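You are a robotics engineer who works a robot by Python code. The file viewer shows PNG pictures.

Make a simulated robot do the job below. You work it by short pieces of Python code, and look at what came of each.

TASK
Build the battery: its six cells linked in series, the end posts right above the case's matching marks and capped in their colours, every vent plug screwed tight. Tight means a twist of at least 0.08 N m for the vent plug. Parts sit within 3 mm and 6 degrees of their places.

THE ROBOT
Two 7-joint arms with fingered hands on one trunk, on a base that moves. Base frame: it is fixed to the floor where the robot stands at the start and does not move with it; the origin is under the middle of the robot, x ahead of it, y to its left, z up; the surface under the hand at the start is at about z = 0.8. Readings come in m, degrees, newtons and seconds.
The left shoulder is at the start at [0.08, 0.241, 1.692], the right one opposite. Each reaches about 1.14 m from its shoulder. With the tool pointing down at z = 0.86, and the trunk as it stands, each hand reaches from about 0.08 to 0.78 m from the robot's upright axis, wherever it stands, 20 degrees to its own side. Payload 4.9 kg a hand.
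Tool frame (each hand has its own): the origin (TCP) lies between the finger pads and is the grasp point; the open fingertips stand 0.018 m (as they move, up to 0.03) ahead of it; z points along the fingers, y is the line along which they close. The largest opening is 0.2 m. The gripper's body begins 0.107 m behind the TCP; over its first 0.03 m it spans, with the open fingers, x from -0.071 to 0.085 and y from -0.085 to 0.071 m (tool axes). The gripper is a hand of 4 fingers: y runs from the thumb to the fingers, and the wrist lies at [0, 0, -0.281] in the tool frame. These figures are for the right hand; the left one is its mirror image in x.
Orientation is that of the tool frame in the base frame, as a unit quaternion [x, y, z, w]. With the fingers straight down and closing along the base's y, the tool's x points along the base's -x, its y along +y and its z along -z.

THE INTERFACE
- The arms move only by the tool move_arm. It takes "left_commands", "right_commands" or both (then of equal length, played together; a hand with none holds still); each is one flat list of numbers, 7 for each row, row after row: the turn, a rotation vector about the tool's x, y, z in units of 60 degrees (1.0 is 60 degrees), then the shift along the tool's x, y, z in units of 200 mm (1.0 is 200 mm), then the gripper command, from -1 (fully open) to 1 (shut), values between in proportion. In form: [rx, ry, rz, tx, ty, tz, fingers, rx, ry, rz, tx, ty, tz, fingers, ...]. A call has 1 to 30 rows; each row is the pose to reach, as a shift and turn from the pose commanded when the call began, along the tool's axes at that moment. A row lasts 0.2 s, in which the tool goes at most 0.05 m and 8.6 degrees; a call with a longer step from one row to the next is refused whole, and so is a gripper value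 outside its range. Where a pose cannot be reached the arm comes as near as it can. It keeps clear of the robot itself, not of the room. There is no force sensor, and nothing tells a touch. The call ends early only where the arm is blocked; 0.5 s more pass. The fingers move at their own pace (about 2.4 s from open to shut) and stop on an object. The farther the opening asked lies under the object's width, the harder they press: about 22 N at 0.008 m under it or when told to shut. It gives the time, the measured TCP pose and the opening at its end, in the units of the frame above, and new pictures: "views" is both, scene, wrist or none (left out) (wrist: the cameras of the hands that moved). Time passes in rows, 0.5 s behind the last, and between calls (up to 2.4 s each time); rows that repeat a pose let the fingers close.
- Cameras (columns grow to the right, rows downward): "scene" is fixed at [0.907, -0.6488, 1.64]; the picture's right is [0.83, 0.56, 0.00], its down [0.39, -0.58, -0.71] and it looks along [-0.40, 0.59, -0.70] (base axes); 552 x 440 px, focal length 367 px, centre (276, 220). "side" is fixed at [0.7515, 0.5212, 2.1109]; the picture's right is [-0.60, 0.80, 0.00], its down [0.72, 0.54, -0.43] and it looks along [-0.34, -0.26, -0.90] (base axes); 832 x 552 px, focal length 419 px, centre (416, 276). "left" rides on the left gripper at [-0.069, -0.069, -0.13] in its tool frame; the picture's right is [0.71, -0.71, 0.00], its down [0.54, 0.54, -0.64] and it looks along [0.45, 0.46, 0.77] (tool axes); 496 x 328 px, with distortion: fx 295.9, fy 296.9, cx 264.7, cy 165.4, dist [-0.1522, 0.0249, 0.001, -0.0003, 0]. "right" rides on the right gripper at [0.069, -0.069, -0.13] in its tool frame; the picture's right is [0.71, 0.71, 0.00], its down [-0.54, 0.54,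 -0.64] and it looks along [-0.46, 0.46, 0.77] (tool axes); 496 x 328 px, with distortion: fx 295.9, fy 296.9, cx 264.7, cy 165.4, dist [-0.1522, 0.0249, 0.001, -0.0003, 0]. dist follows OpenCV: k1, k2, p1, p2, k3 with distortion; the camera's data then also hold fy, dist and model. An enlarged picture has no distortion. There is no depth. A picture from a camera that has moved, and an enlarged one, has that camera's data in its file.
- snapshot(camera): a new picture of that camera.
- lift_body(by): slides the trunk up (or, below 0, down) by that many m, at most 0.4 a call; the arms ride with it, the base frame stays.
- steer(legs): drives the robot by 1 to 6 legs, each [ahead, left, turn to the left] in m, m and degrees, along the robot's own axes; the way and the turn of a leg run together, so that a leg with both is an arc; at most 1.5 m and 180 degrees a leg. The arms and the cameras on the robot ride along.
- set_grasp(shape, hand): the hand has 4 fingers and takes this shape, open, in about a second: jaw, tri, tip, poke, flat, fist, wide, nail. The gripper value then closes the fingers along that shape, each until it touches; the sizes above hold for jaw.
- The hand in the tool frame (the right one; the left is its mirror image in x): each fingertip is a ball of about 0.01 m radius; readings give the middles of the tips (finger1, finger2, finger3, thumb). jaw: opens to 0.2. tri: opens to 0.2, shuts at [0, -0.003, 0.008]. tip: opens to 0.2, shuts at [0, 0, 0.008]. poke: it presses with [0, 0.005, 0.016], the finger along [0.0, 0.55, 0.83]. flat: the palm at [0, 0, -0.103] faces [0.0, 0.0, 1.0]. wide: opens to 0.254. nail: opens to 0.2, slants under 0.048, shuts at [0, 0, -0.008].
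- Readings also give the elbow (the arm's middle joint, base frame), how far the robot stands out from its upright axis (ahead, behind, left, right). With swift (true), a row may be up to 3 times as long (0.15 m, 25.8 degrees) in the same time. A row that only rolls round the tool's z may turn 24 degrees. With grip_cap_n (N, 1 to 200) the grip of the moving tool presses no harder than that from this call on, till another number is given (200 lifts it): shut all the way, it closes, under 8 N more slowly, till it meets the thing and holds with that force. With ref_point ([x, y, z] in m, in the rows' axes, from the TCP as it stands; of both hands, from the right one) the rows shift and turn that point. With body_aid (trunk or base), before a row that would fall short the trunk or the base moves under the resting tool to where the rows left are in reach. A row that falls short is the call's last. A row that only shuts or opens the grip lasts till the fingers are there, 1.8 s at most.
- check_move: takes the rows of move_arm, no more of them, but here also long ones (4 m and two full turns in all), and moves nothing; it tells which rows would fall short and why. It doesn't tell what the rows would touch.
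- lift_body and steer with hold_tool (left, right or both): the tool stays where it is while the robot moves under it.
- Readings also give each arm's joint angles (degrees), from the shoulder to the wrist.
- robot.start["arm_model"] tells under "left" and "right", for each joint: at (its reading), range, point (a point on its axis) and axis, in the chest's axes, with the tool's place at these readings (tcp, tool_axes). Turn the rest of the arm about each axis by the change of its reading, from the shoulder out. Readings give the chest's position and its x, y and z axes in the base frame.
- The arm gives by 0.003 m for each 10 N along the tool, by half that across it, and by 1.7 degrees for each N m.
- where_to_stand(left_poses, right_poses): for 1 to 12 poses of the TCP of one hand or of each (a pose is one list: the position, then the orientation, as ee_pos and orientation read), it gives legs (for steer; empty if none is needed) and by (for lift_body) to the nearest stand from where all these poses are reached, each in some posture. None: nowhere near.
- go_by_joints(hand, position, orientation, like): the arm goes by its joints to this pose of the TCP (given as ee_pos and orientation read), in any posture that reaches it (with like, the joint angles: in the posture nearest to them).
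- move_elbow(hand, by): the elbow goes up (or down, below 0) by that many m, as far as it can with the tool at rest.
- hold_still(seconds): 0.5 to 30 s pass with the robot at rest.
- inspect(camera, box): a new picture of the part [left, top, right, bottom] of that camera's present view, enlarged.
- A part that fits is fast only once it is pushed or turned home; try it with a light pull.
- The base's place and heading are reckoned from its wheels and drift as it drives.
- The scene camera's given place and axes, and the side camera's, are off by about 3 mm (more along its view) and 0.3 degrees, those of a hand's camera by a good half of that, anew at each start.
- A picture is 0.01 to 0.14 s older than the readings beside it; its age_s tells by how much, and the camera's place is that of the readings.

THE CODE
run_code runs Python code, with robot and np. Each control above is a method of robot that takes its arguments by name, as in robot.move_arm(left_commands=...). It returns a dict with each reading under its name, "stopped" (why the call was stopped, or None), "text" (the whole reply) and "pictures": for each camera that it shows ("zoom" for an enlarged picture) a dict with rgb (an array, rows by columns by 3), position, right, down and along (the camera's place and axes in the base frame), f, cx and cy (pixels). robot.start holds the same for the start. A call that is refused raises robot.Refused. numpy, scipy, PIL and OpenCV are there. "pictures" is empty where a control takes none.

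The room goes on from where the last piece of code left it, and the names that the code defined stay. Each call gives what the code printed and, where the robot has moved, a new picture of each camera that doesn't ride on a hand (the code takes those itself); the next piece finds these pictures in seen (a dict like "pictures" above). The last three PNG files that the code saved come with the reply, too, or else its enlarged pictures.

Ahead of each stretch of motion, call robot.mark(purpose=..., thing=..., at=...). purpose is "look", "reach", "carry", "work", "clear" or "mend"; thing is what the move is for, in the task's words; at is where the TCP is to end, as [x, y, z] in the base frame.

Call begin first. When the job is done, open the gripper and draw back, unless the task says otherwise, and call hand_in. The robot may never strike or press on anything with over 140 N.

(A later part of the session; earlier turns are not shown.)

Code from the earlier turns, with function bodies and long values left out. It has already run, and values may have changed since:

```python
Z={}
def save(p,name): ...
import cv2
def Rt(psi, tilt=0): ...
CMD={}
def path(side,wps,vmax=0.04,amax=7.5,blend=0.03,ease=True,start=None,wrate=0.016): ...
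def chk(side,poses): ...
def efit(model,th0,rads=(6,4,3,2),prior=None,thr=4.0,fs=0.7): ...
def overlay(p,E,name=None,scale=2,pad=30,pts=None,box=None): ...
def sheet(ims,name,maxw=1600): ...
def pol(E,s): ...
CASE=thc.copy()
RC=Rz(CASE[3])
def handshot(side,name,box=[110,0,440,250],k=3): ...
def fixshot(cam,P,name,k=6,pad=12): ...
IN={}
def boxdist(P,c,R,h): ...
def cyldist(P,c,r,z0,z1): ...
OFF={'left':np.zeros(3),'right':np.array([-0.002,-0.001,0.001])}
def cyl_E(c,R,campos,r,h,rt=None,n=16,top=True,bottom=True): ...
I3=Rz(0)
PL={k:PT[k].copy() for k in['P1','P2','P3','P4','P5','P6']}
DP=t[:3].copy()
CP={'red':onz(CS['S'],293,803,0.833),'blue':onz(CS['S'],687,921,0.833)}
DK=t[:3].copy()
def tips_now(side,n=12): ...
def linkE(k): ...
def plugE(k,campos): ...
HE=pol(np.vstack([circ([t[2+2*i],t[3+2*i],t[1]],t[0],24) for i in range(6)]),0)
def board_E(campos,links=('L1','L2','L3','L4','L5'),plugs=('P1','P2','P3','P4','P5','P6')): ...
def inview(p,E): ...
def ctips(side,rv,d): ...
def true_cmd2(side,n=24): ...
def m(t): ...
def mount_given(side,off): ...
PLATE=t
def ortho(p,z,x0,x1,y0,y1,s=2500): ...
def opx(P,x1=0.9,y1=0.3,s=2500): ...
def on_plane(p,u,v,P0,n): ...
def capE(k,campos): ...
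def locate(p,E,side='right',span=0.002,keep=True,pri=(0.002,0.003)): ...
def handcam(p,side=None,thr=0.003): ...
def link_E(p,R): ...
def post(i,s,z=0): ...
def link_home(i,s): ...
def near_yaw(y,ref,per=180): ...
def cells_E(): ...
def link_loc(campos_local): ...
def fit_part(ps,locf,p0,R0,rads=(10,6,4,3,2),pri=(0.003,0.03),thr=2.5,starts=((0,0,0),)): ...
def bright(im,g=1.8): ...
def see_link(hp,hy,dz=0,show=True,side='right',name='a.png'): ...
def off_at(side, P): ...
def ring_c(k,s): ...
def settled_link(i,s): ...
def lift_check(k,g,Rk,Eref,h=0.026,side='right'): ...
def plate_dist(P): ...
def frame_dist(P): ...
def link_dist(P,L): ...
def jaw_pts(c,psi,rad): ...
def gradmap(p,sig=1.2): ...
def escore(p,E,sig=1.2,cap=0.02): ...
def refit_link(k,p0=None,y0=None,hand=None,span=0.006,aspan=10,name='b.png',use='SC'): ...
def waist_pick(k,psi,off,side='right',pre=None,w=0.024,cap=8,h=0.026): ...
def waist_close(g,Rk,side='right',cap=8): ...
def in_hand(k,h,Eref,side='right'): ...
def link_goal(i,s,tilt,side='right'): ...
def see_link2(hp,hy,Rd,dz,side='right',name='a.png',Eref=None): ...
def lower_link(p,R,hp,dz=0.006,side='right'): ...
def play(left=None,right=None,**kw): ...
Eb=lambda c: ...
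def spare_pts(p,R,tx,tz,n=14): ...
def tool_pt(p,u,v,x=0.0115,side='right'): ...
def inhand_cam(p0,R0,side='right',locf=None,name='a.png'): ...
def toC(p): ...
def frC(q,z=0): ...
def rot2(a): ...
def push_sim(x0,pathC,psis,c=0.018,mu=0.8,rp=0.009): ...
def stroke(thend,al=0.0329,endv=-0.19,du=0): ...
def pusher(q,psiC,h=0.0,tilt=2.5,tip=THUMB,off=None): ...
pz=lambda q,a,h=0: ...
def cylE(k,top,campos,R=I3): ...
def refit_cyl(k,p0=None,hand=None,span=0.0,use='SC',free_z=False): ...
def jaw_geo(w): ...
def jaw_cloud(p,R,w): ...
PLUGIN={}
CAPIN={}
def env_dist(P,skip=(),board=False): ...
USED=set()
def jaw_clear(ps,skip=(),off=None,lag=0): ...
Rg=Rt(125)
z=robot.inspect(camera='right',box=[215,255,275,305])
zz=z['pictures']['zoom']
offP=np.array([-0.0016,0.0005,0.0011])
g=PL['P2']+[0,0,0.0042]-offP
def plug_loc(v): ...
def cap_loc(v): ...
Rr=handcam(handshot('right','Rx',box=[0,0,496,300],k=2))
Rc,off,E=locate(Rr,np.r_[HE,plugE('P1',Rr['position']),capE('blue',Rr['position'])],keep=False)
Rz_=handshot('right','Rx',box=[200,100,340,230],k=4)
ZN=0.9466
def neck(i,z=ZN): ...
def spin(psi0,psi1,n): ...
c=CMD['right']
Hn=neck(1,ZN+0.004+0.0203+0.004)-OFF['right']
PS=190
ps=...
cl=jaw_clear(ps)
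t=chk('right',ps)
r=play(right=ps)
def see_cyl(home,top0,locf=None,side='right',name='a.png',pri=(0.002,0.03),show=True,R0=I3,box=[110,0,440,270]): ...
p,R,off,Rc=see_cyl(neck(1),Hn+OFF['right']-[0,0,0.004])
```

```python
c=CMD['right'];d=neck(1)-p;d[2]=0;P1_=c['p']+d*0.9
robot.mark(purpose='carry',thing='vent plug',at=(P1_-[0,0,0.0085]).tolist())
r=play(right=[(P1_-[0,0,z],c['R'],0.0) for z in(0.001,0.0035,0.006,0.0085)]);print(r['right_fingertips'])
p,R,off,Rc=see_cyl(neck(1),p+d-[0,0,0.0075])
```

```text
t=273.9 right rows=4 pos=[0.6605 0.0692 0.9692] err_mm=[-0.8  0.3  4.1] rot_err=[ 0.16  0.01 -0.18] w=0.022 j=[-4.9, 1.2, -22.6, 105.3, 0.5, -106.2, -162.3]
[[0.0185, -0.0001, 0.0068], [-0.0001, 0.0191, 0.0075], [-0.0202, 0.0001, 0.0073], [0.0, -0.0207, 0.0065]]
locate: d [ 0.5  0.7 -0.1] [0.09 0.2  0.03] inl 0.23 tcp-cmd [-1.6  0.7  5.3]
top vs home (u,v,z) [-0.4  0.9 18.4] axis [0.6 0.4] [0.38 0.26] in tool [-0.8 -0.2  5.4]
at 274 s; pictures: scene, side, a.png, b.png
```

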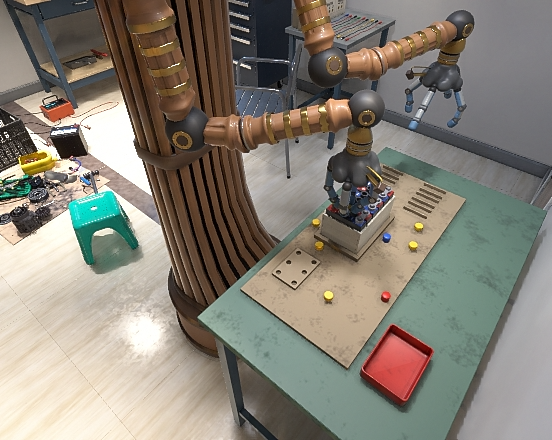

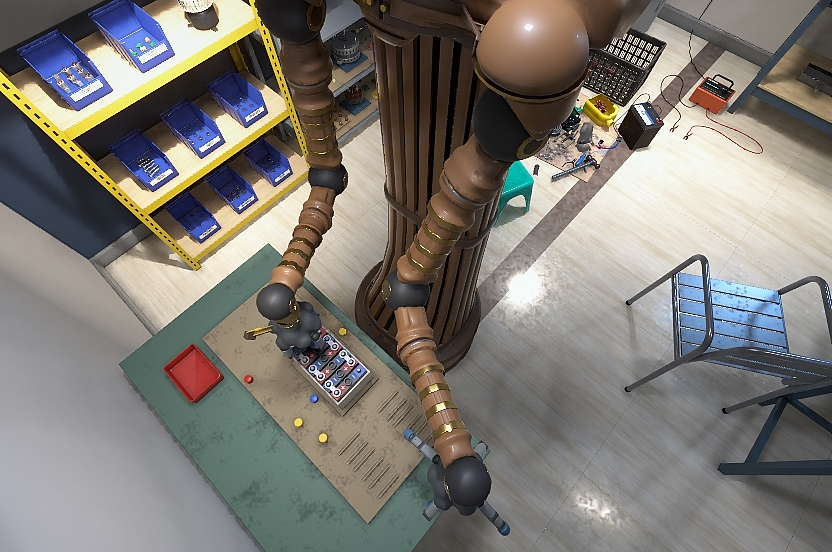

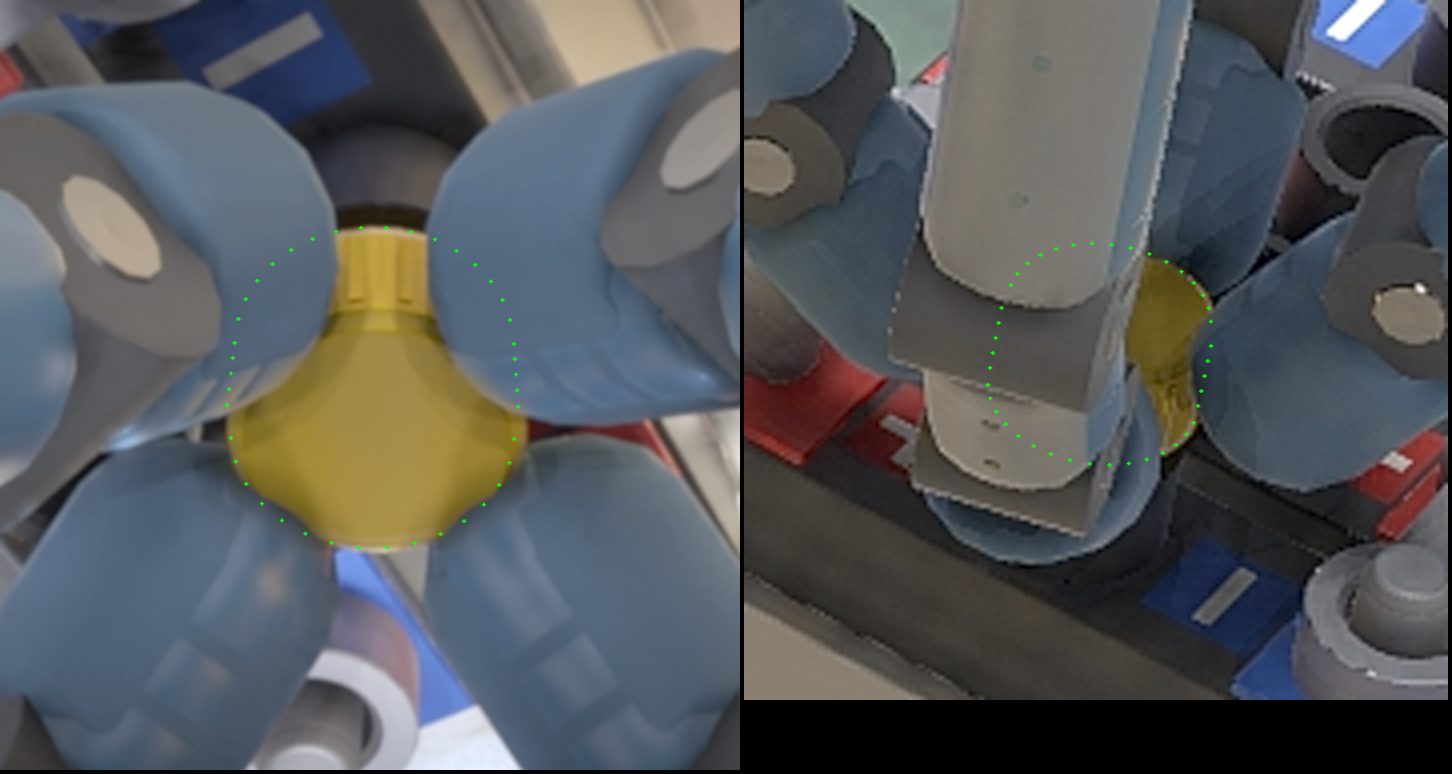

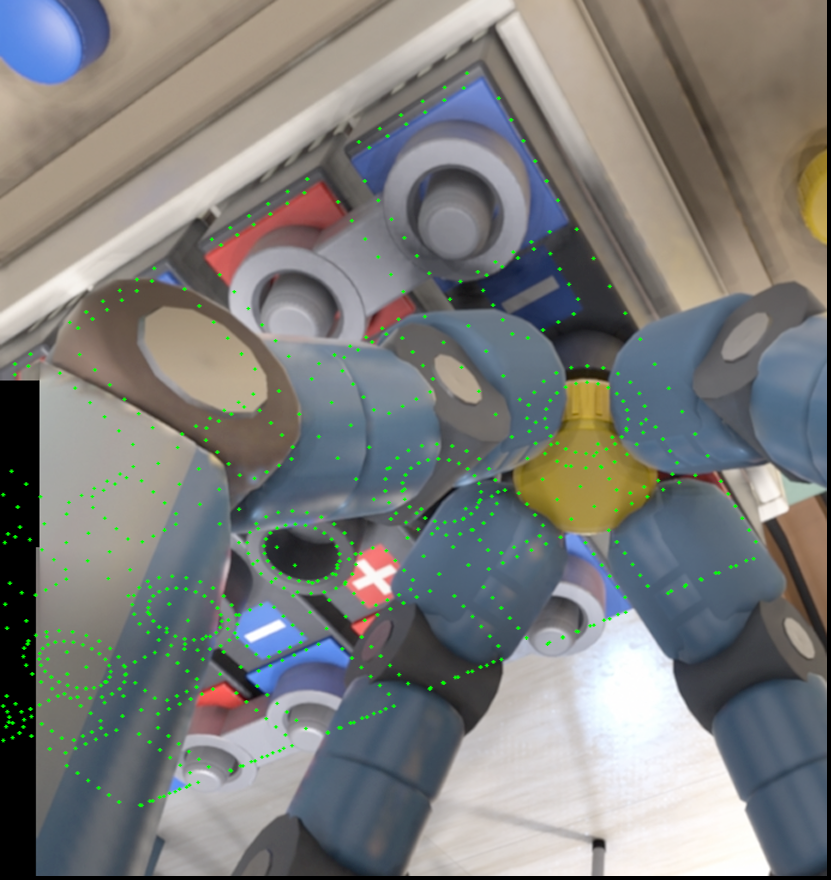

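```python
c=CMD['right'];Pq=c['p']+RC.apply([0.0002,-0.0006,0])
robot.mark(purpose='work',thing='vent plug',at=Pq.tolist())
r=play(right=[(Pq,Rt(186),0.0)]+[(Pq,Rt(a),0.0) for a in(172,152,130,108,86,70)]);print(r['right_fingertips'])
p,R,off,Rc=see_cyl(neck(1),neck(1,ZN+0.018))
```

```text
t=275.8 right rows=7 pos=[0.6616 0.0687 0.9685] err_mm=[0.2 0.4 3.4] rot_err=[0.   0.   0.19] w=0.0221 j=[-7.2, 1.1, -20.3, 105.3, 0.3, -106.0, -42.7]
[[0.0185, -0.0001, 0.0068], [-0.0001, 0.0191, 0.0075], [-0.0202, 0.0001, 0.0073], [0.0007, -0.0189, 0.0074]]
locate: d [0.8 2.  3.2] [-0.32 -0.15  0.15] inl 0.22 tcp-cmd [-1.3  2.   4.5]
top vs home (u,v,z) [ 0.5 -0.2 17.8] axis [0.  0.2] [0.31 0.5 ] in tool [-0.7 -0.8  5.2]
at 276 s; pictures: scene, side, a.png, b.png
```

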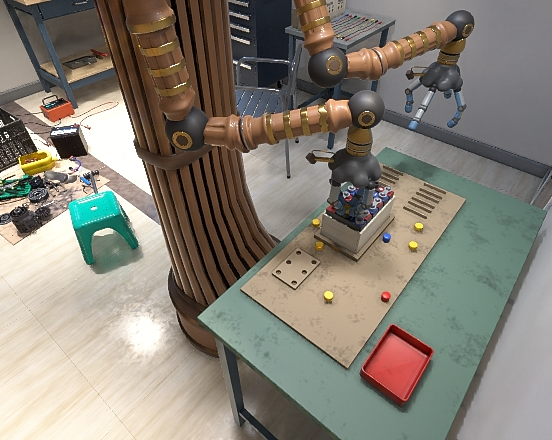

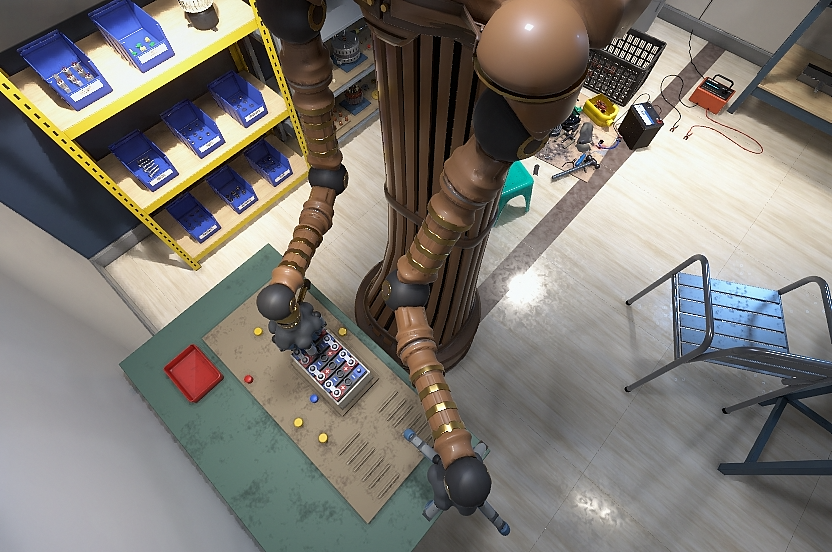

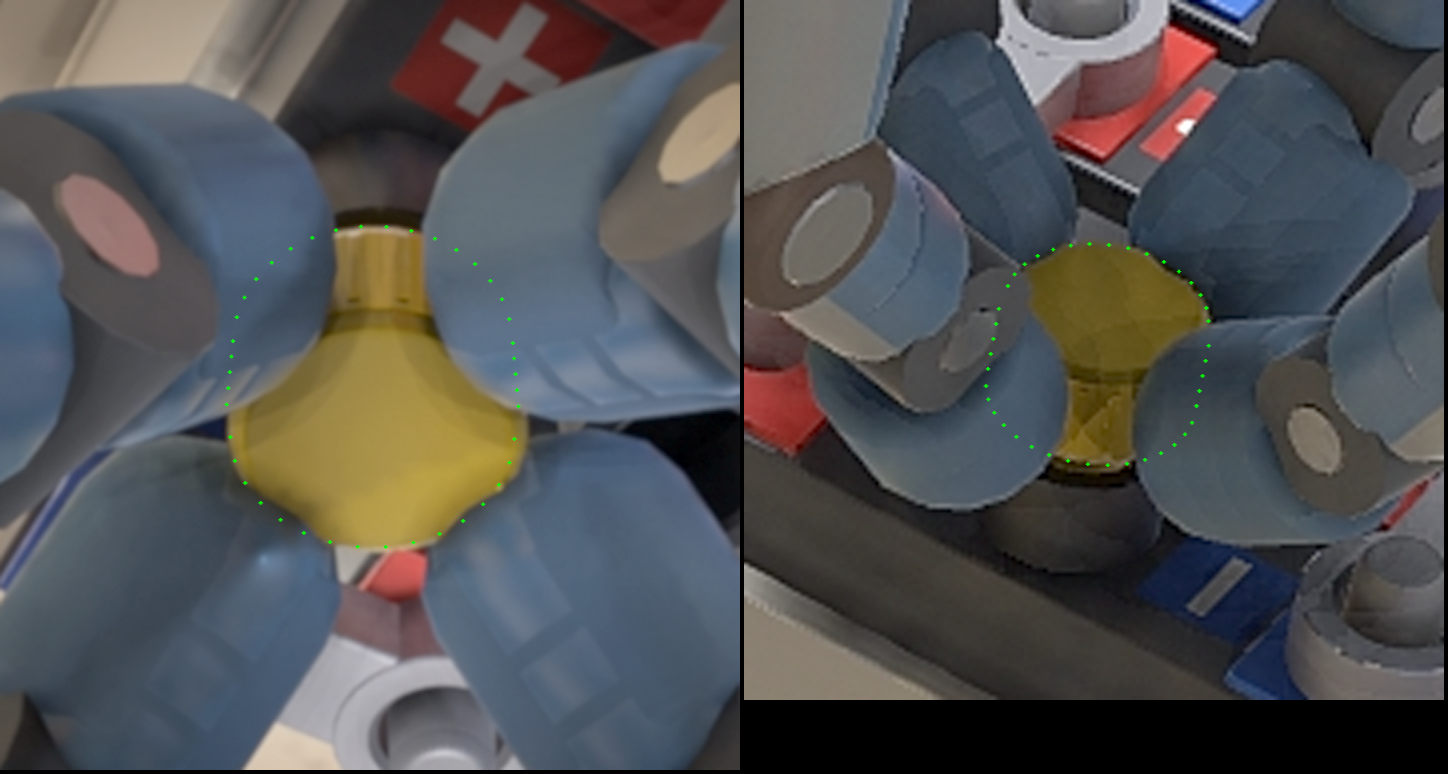

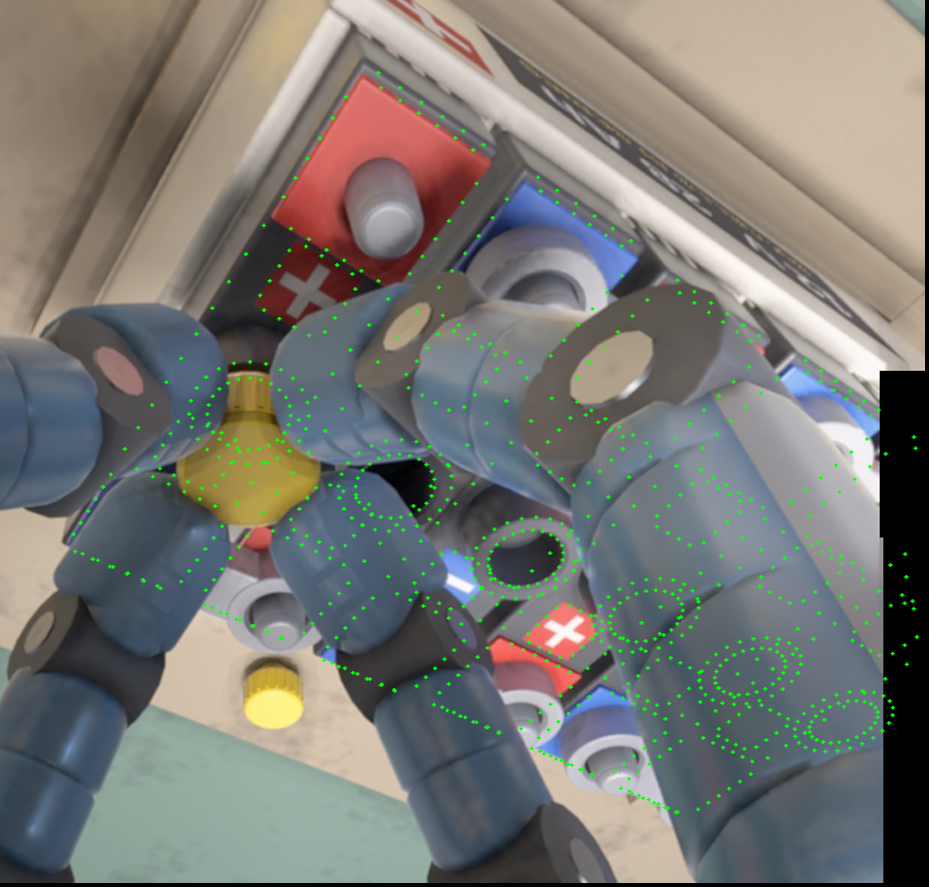

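```python
robot.mark(purpose='work',thing='vent plug',at=Pq.tolist())
ps=[(Pq,Rt(a),0.0) for a in(56,34,11,-12,-35,-58,-81,-104,-124,-138)]
t=chk('right',ps);print(t.split('\n')[0])
r=play(right=ps);print(r['right_fingertips'])
p,R,off,Rc=see_cyl(neck(1),neck(1,ZN+0.0165))
```

```text
every row is in reach
t=278.2 right rows=10 pos=[0.6618 0.0678 0.9663] err_mm=[ 0.4 -0.5  1.2] rot_err=[ 0.09  0.21 -0.26] w=0.0225 j=[-11.0, 1.2, -16.3, 105.0, 0.5, -106.1, 165.5]
[[0.0185, -0.0001, 0.0068], [-0.0008, 0.0188, 0.0079], [-0.0202, 0.0001, 0.0073], [0.0002, -0.0203, 0.0067]]
locate: d [0.2 1.4 1.2] [0.   0.13 0.35] inl 0.21 tcp-cmd [-1.9  1.4  2.5]
top vs home (u,v,z) [-0.2 -0.2 16.4] axis [0.4 0.8] [0.21 0.57] in tool [0.5 0.  4.6]
at 278 s; pictures: scene, side, a.png, b.png
```

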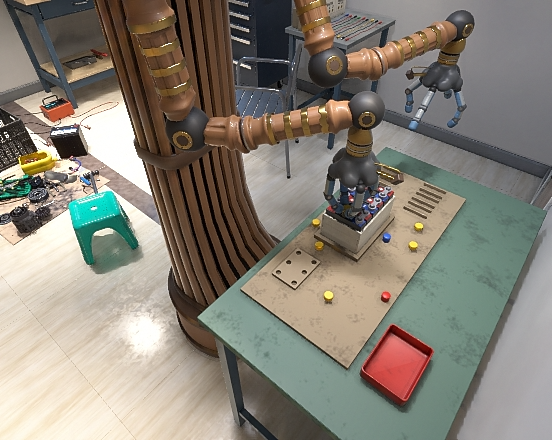

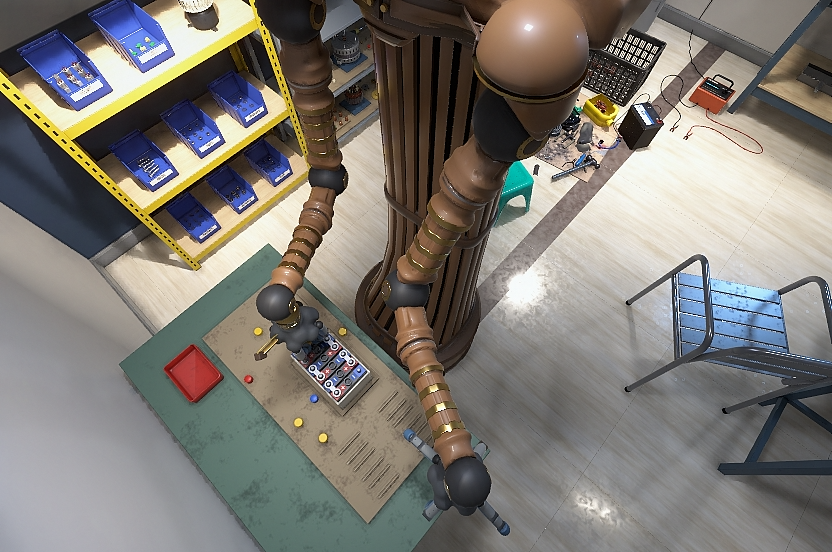

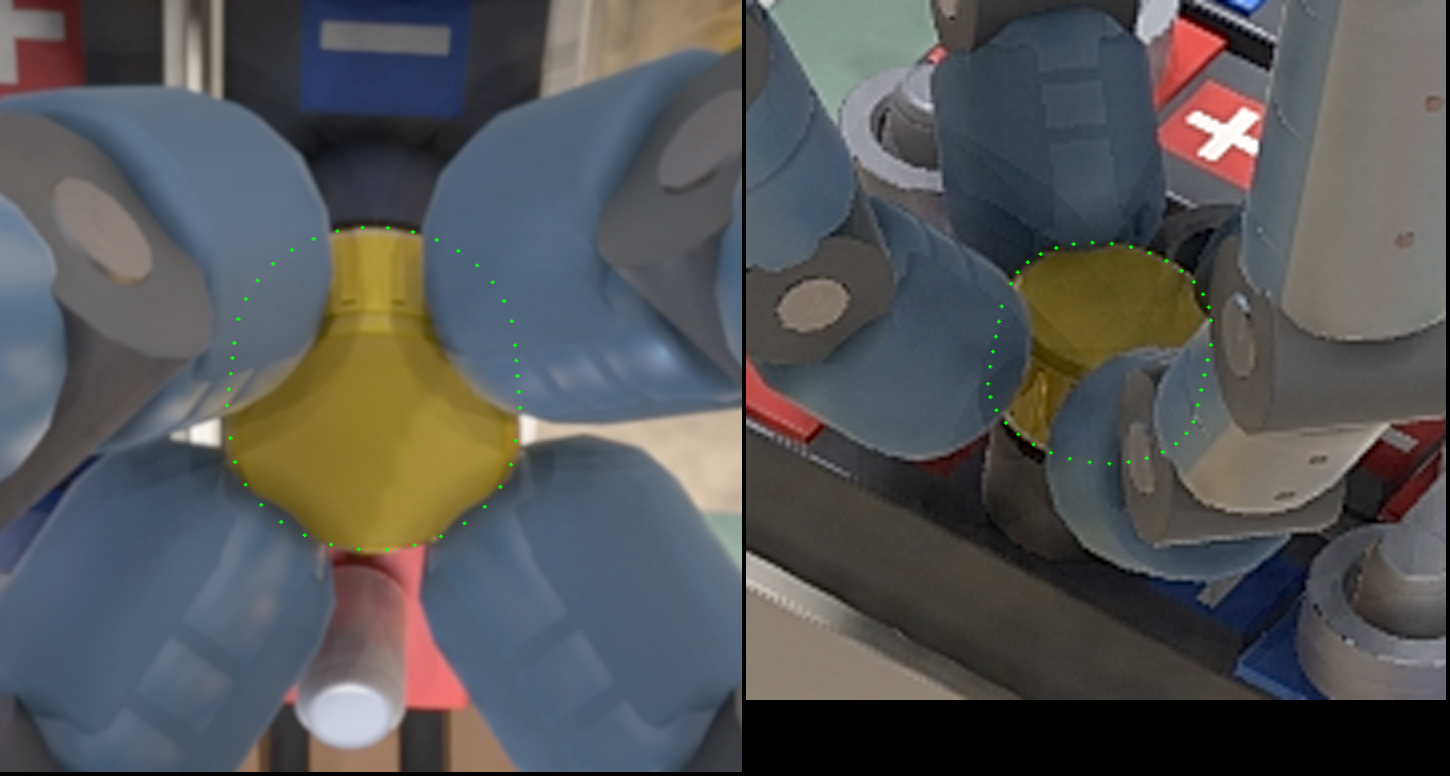

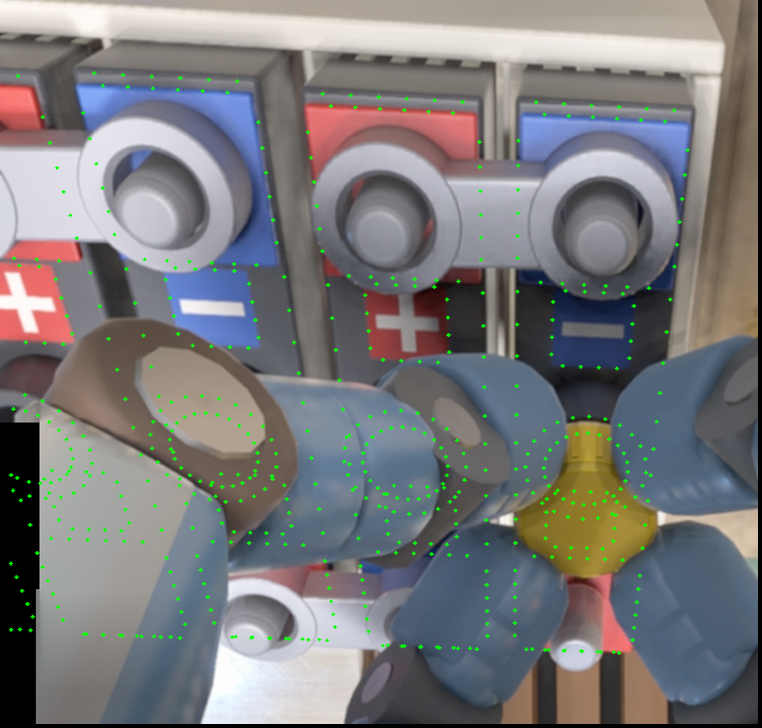

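```python
def roll(P_,a0,a1,w,step=23.5):
    """pure rolls, eased at both ends"""
    D=abs(a1-a0);n=int(np.ceil((D+22)/step));v=np.ones(n);v[0]=v[-1]=0.55
    s=np.cumsum(v)/v.sum();assert D*np.diff(np.r_[0,s]).max()<24
    return [(P_,Rt(a0+(a1-a0)*t),w) for t in s]
WO=0.033
robot.mark(purpose='work',thing='vent plug',at=Pq.tolist())
P2_=np.r_[Pq[:2],0.9675]
ps=[(Pq,Rt(-138),WO),(P2_,Rt(-131),WO)]+roll(P2_,-131,190,WO)+[(P2_,Rt(190),WO),(P2_,Rt(190),0.0)]
r=play(right=ps,grip_cap_n=6);print(r['right_fingertips'])
Z['rib0']=handshot('right','rib0',box=[235,105,295,165],k=6)
p,R,off,Rc=see_cyl(neck(1),neck(1,ZN+0.0165))
```

```text
t=284.6 right rows=19 pos=[0.6607 0.0686 0.9676] err_mm=[-0.7  0.3  0.1] rot_err=[0.07 0.09 0.14] w=0.0195 j=[-7.2, 1.2, -20.2, 105.2, 0.5, -106.3, -162.6]
[[0.0192, 0.0002, 0.0088], [-0.0008, 0.0188, 0.0079], [-0.0196, 0.0001, 0.009], [0.0005, -0.0202, 0.0083]]
locate: d [0.6 1.4 0.3] [0.09 0.07 0.3 ] inl 0.2 tcp-cmd [-1.5  1.4  1.6]
top vs home (u,v,z) [-0.2  0.8 16.1] axis [0.  0.7] [0.33 0.45] in tool [-0.6 -0.1  6.5]
at 285 s; pictures: scene, side, a.png, b.png
```

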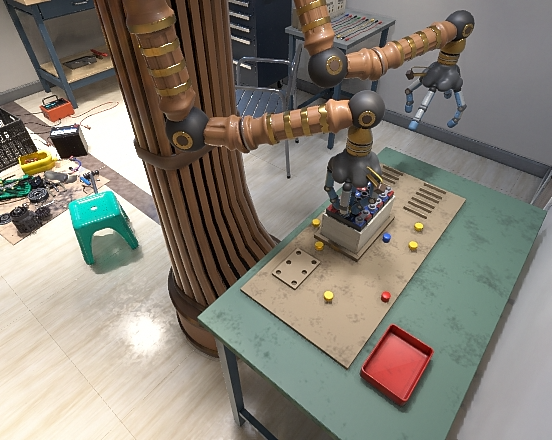

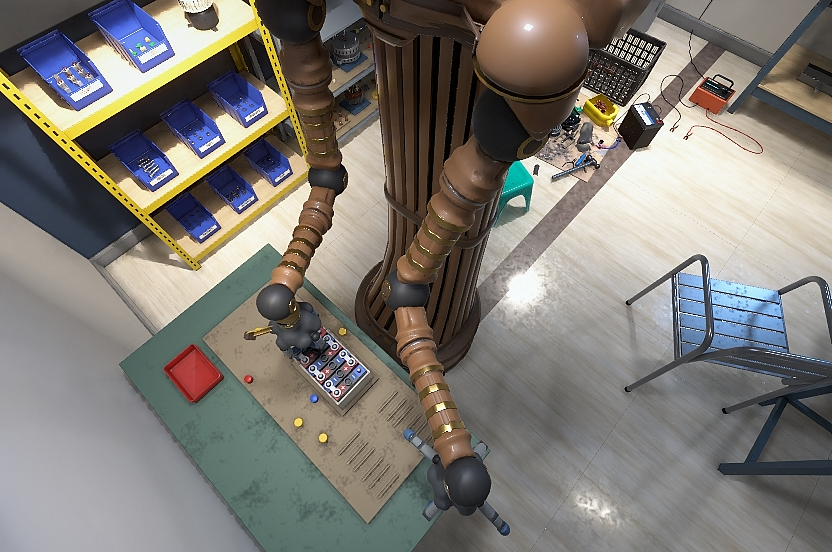

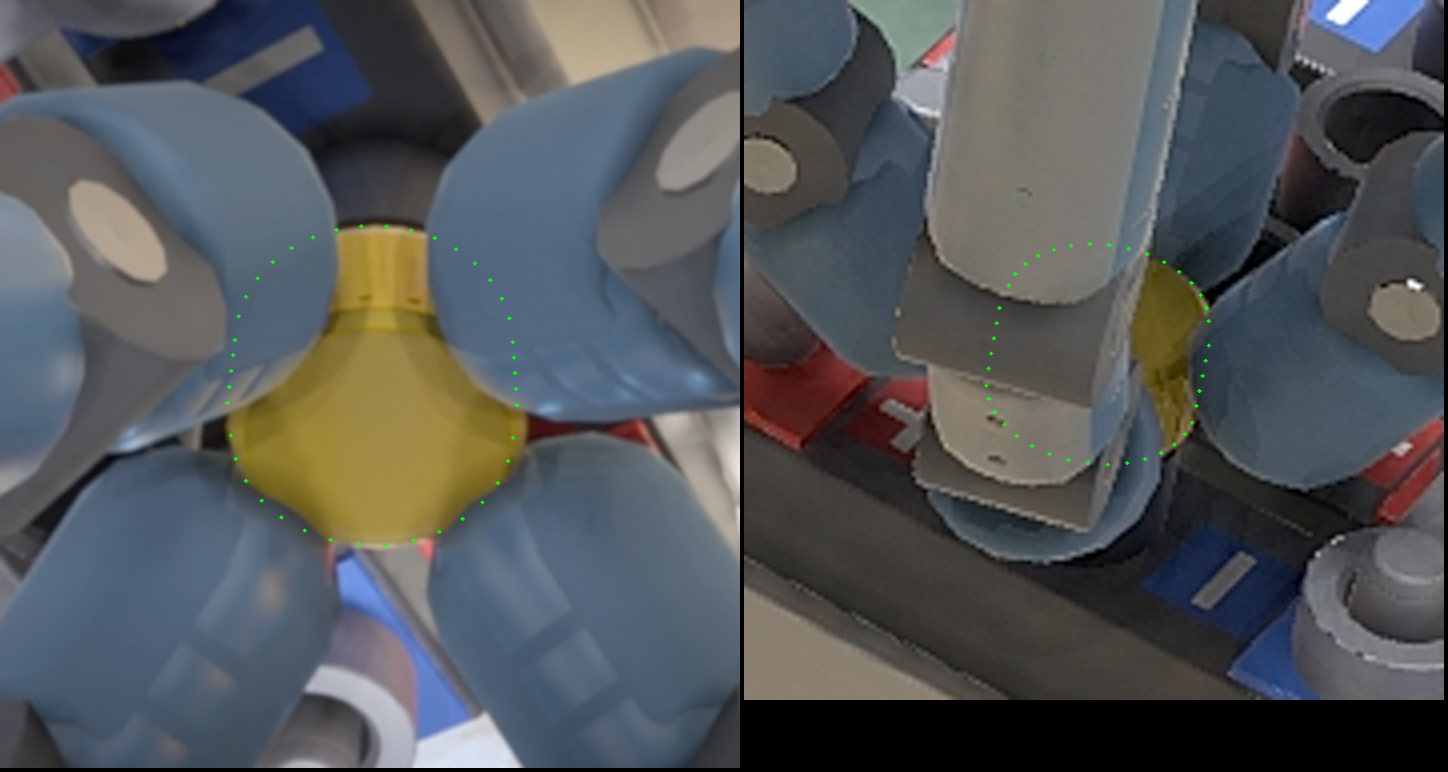

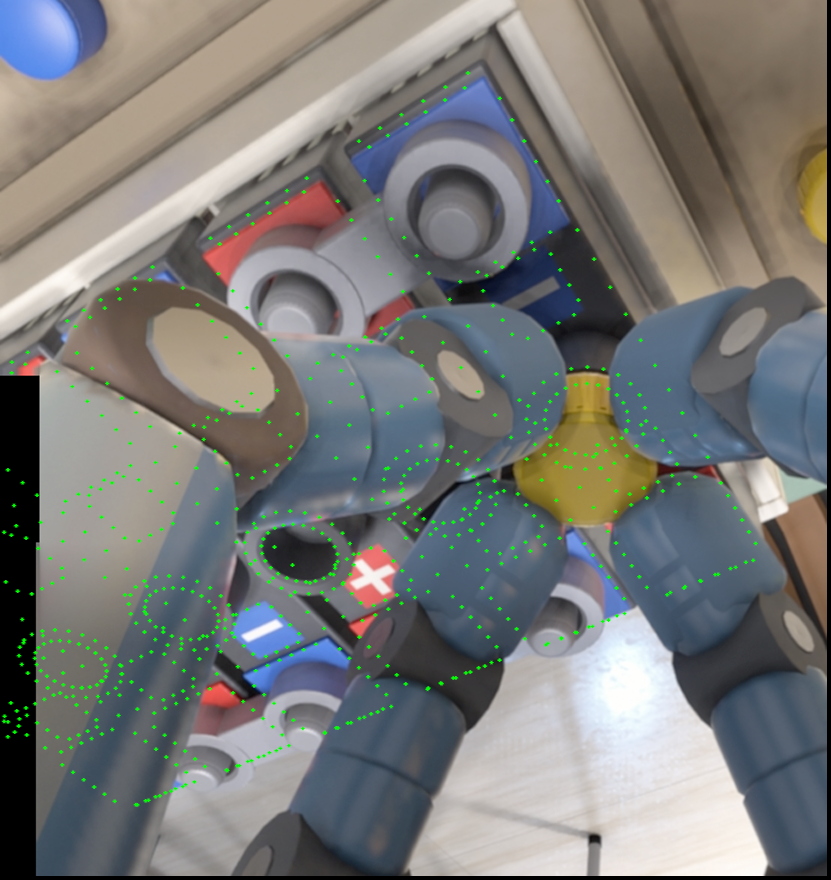

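```python
def ribshot():
    p=handshot('right','rib',box=[235,108,295,160],k=6);return bright(cv2.resize(np.asarray(p['rgb']).astype(np.uint8),None,fx=1.2,fy=1.2,interpolation=cv2.INTER_CUBIC),1.3)
RIB=[ribshot()]
P3_=P2_-[0,0,0.003]
robot.mark(purpose='work',thing='vent plug',at=P3_.tolist())
r=play(right=[(P3_,Rt(185),0.0)]+roll(P3_,185,10,0.0));print(r['right_fingertips']);RIB.append(ribshot())
p,R,off,Rc=see_cyl(neck(1),neck(1,ZN+0.015),show=False)
r=play(right=roll(P3_,10,-70,0.0));print(r['right_fingertips']);RIB.append(ribshot())
p,R,off,Rc=see_cyl(neck(1),neck(1,ZN+0.0142))
sheet(RIB,'c.png',1900)
```

```text
t=287.0 right rows=10 pos=[0.6617 0.0688 0.9654] err_mm=[0.3 0.5 0.9] rot_err=[-0.34  0.13 -0.34] w=0.0211 j=[-10.3, 1.3, -17.3, 104.8, 0.1, -106.0, 17.9]
[[0.0192, 0.0002, 0.0088], [0.0004, 0.0193, 0.0081], [-0.02, 0.002, 0.0068], [0.0, -0.0193, 0.0084]]
locate: d [0.6 0.3 0.3] [-0.21 -0.02  0.09] inl 0.31 tcp-cmd [-1.5  0.3  1.6]
top vs home (u,v,z) [ 0.2 -0.5 14.5] axis [ 0.4 -0.4] [0.24 0.31] in tool [0.4 0.3 5. ]
t=288.3 right rows=5 pos=[0.662  0.0701 0.9653] err_mm=[0.6 1.8 0.8] rot_err=[-0.23 -0.04 -0.3 ] w=0.0212 j=[-11.6, 1.1, -15.9, 104.9, 0.1, -105.8, 97.8]
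[[0.0192, 0.0002, 0.0088], [0.0004, 0.0193, 0.0081], [-0.02, 0.002, 0.0068], [0.0, -0.0193, 0.0084]]
locate: d [-0.2 -0.1  0.7] [ 0.05  0.01 -0.02] inl 0.41 tcp-cmd [-2.3 -0.1  2. ]
top vs home (u,v,z) [ 0.8  2.6 19. ] axis [0.  0.2] [0.19 0.5 ] in tool [ 3.2 -2.9  0.9]
at 288 s; pictures: scene, side, a.png, b.png, c.png
```

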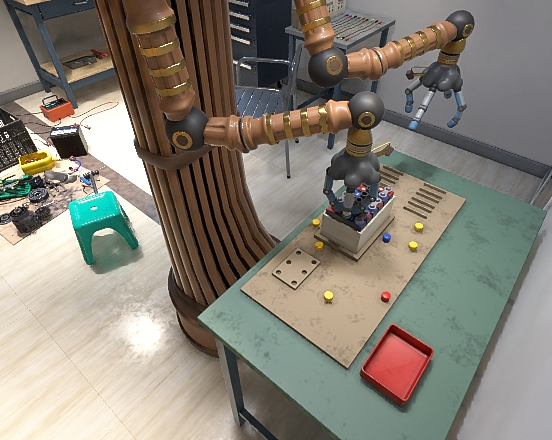

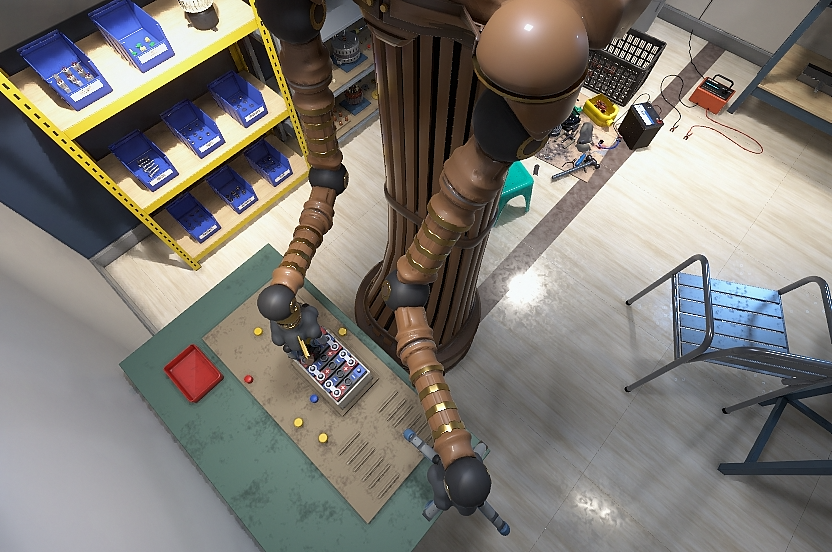

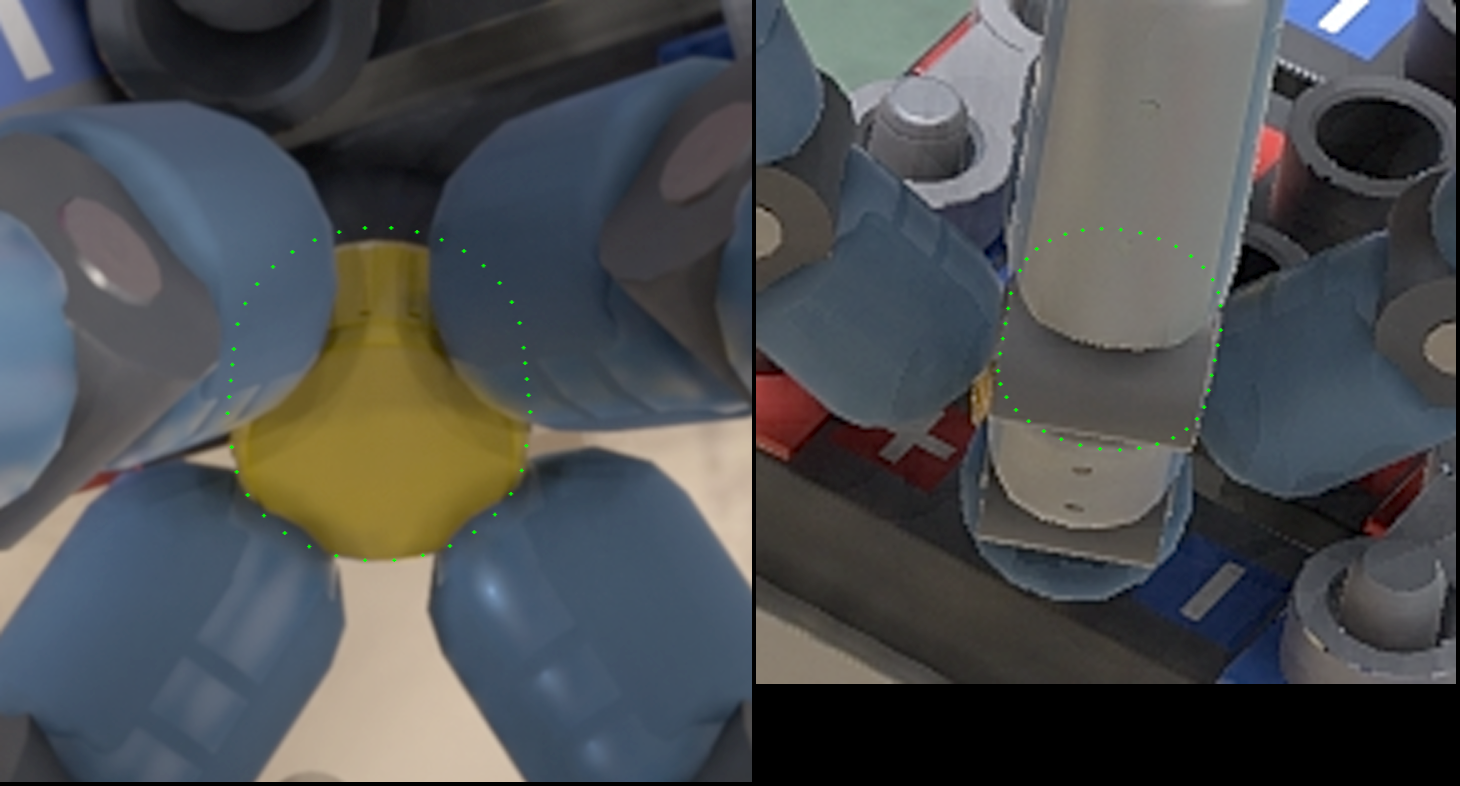

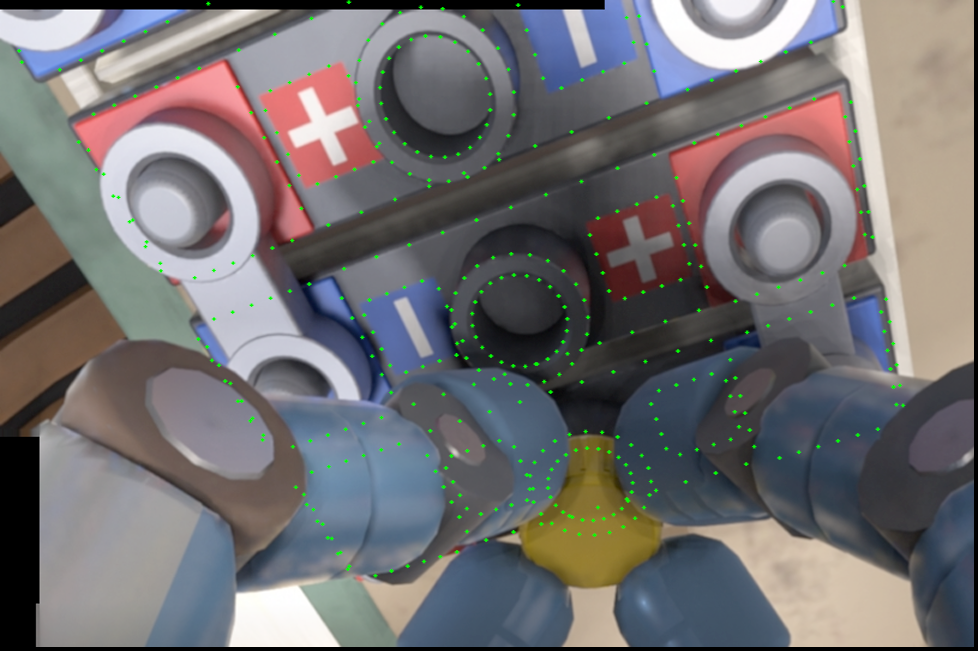

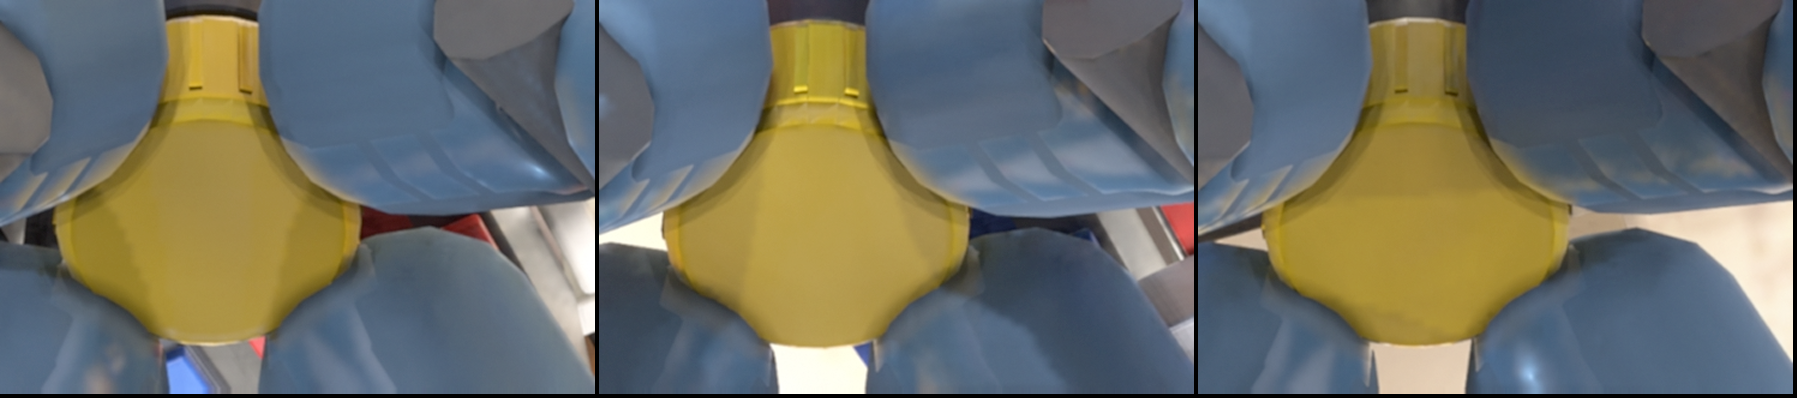

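```python
r=play(right=roll(P3_,-70,-139,0.0));print(r['right_fingertips']);RIB.append(ribshot())
p,R,off,Rc=see_cyl(neck(1),neck(1,ZN+0.0136))
sheet(RIB[-3:],'c.png',1900)
```

```text
t=289.6 right rows=4 pos=[0.6618 0.0696 0.965 ] err_mm=[0.4 1.3 0.5] rot_err=[ 0.    0.   -0.29] w=0.021 j=[-12.6, 1.0, -14.7, 105.0, 0.2, -105.7, 166.6]
[[0.0192, 0.0002, 0.0088], [0.0001, 0.0186, 0.0074], [-0.0203, 0.0005, 0.0079], [0.0, -0.0193, 0.0084]]
locate: d [0.1 1.2 0.1] [0.15 0.06 0.52] inl 0.19 tcp-cmd [-2.   1.2  1.4]
top vs home (u,v,z) [-0.4  0.  13.2] axis [0.4 0.5] [0.26 0.55] in tool [ 0.1 -0.2  6.1]
at 290 s; pictures: scene, side, a.png, b.png, c.png
```

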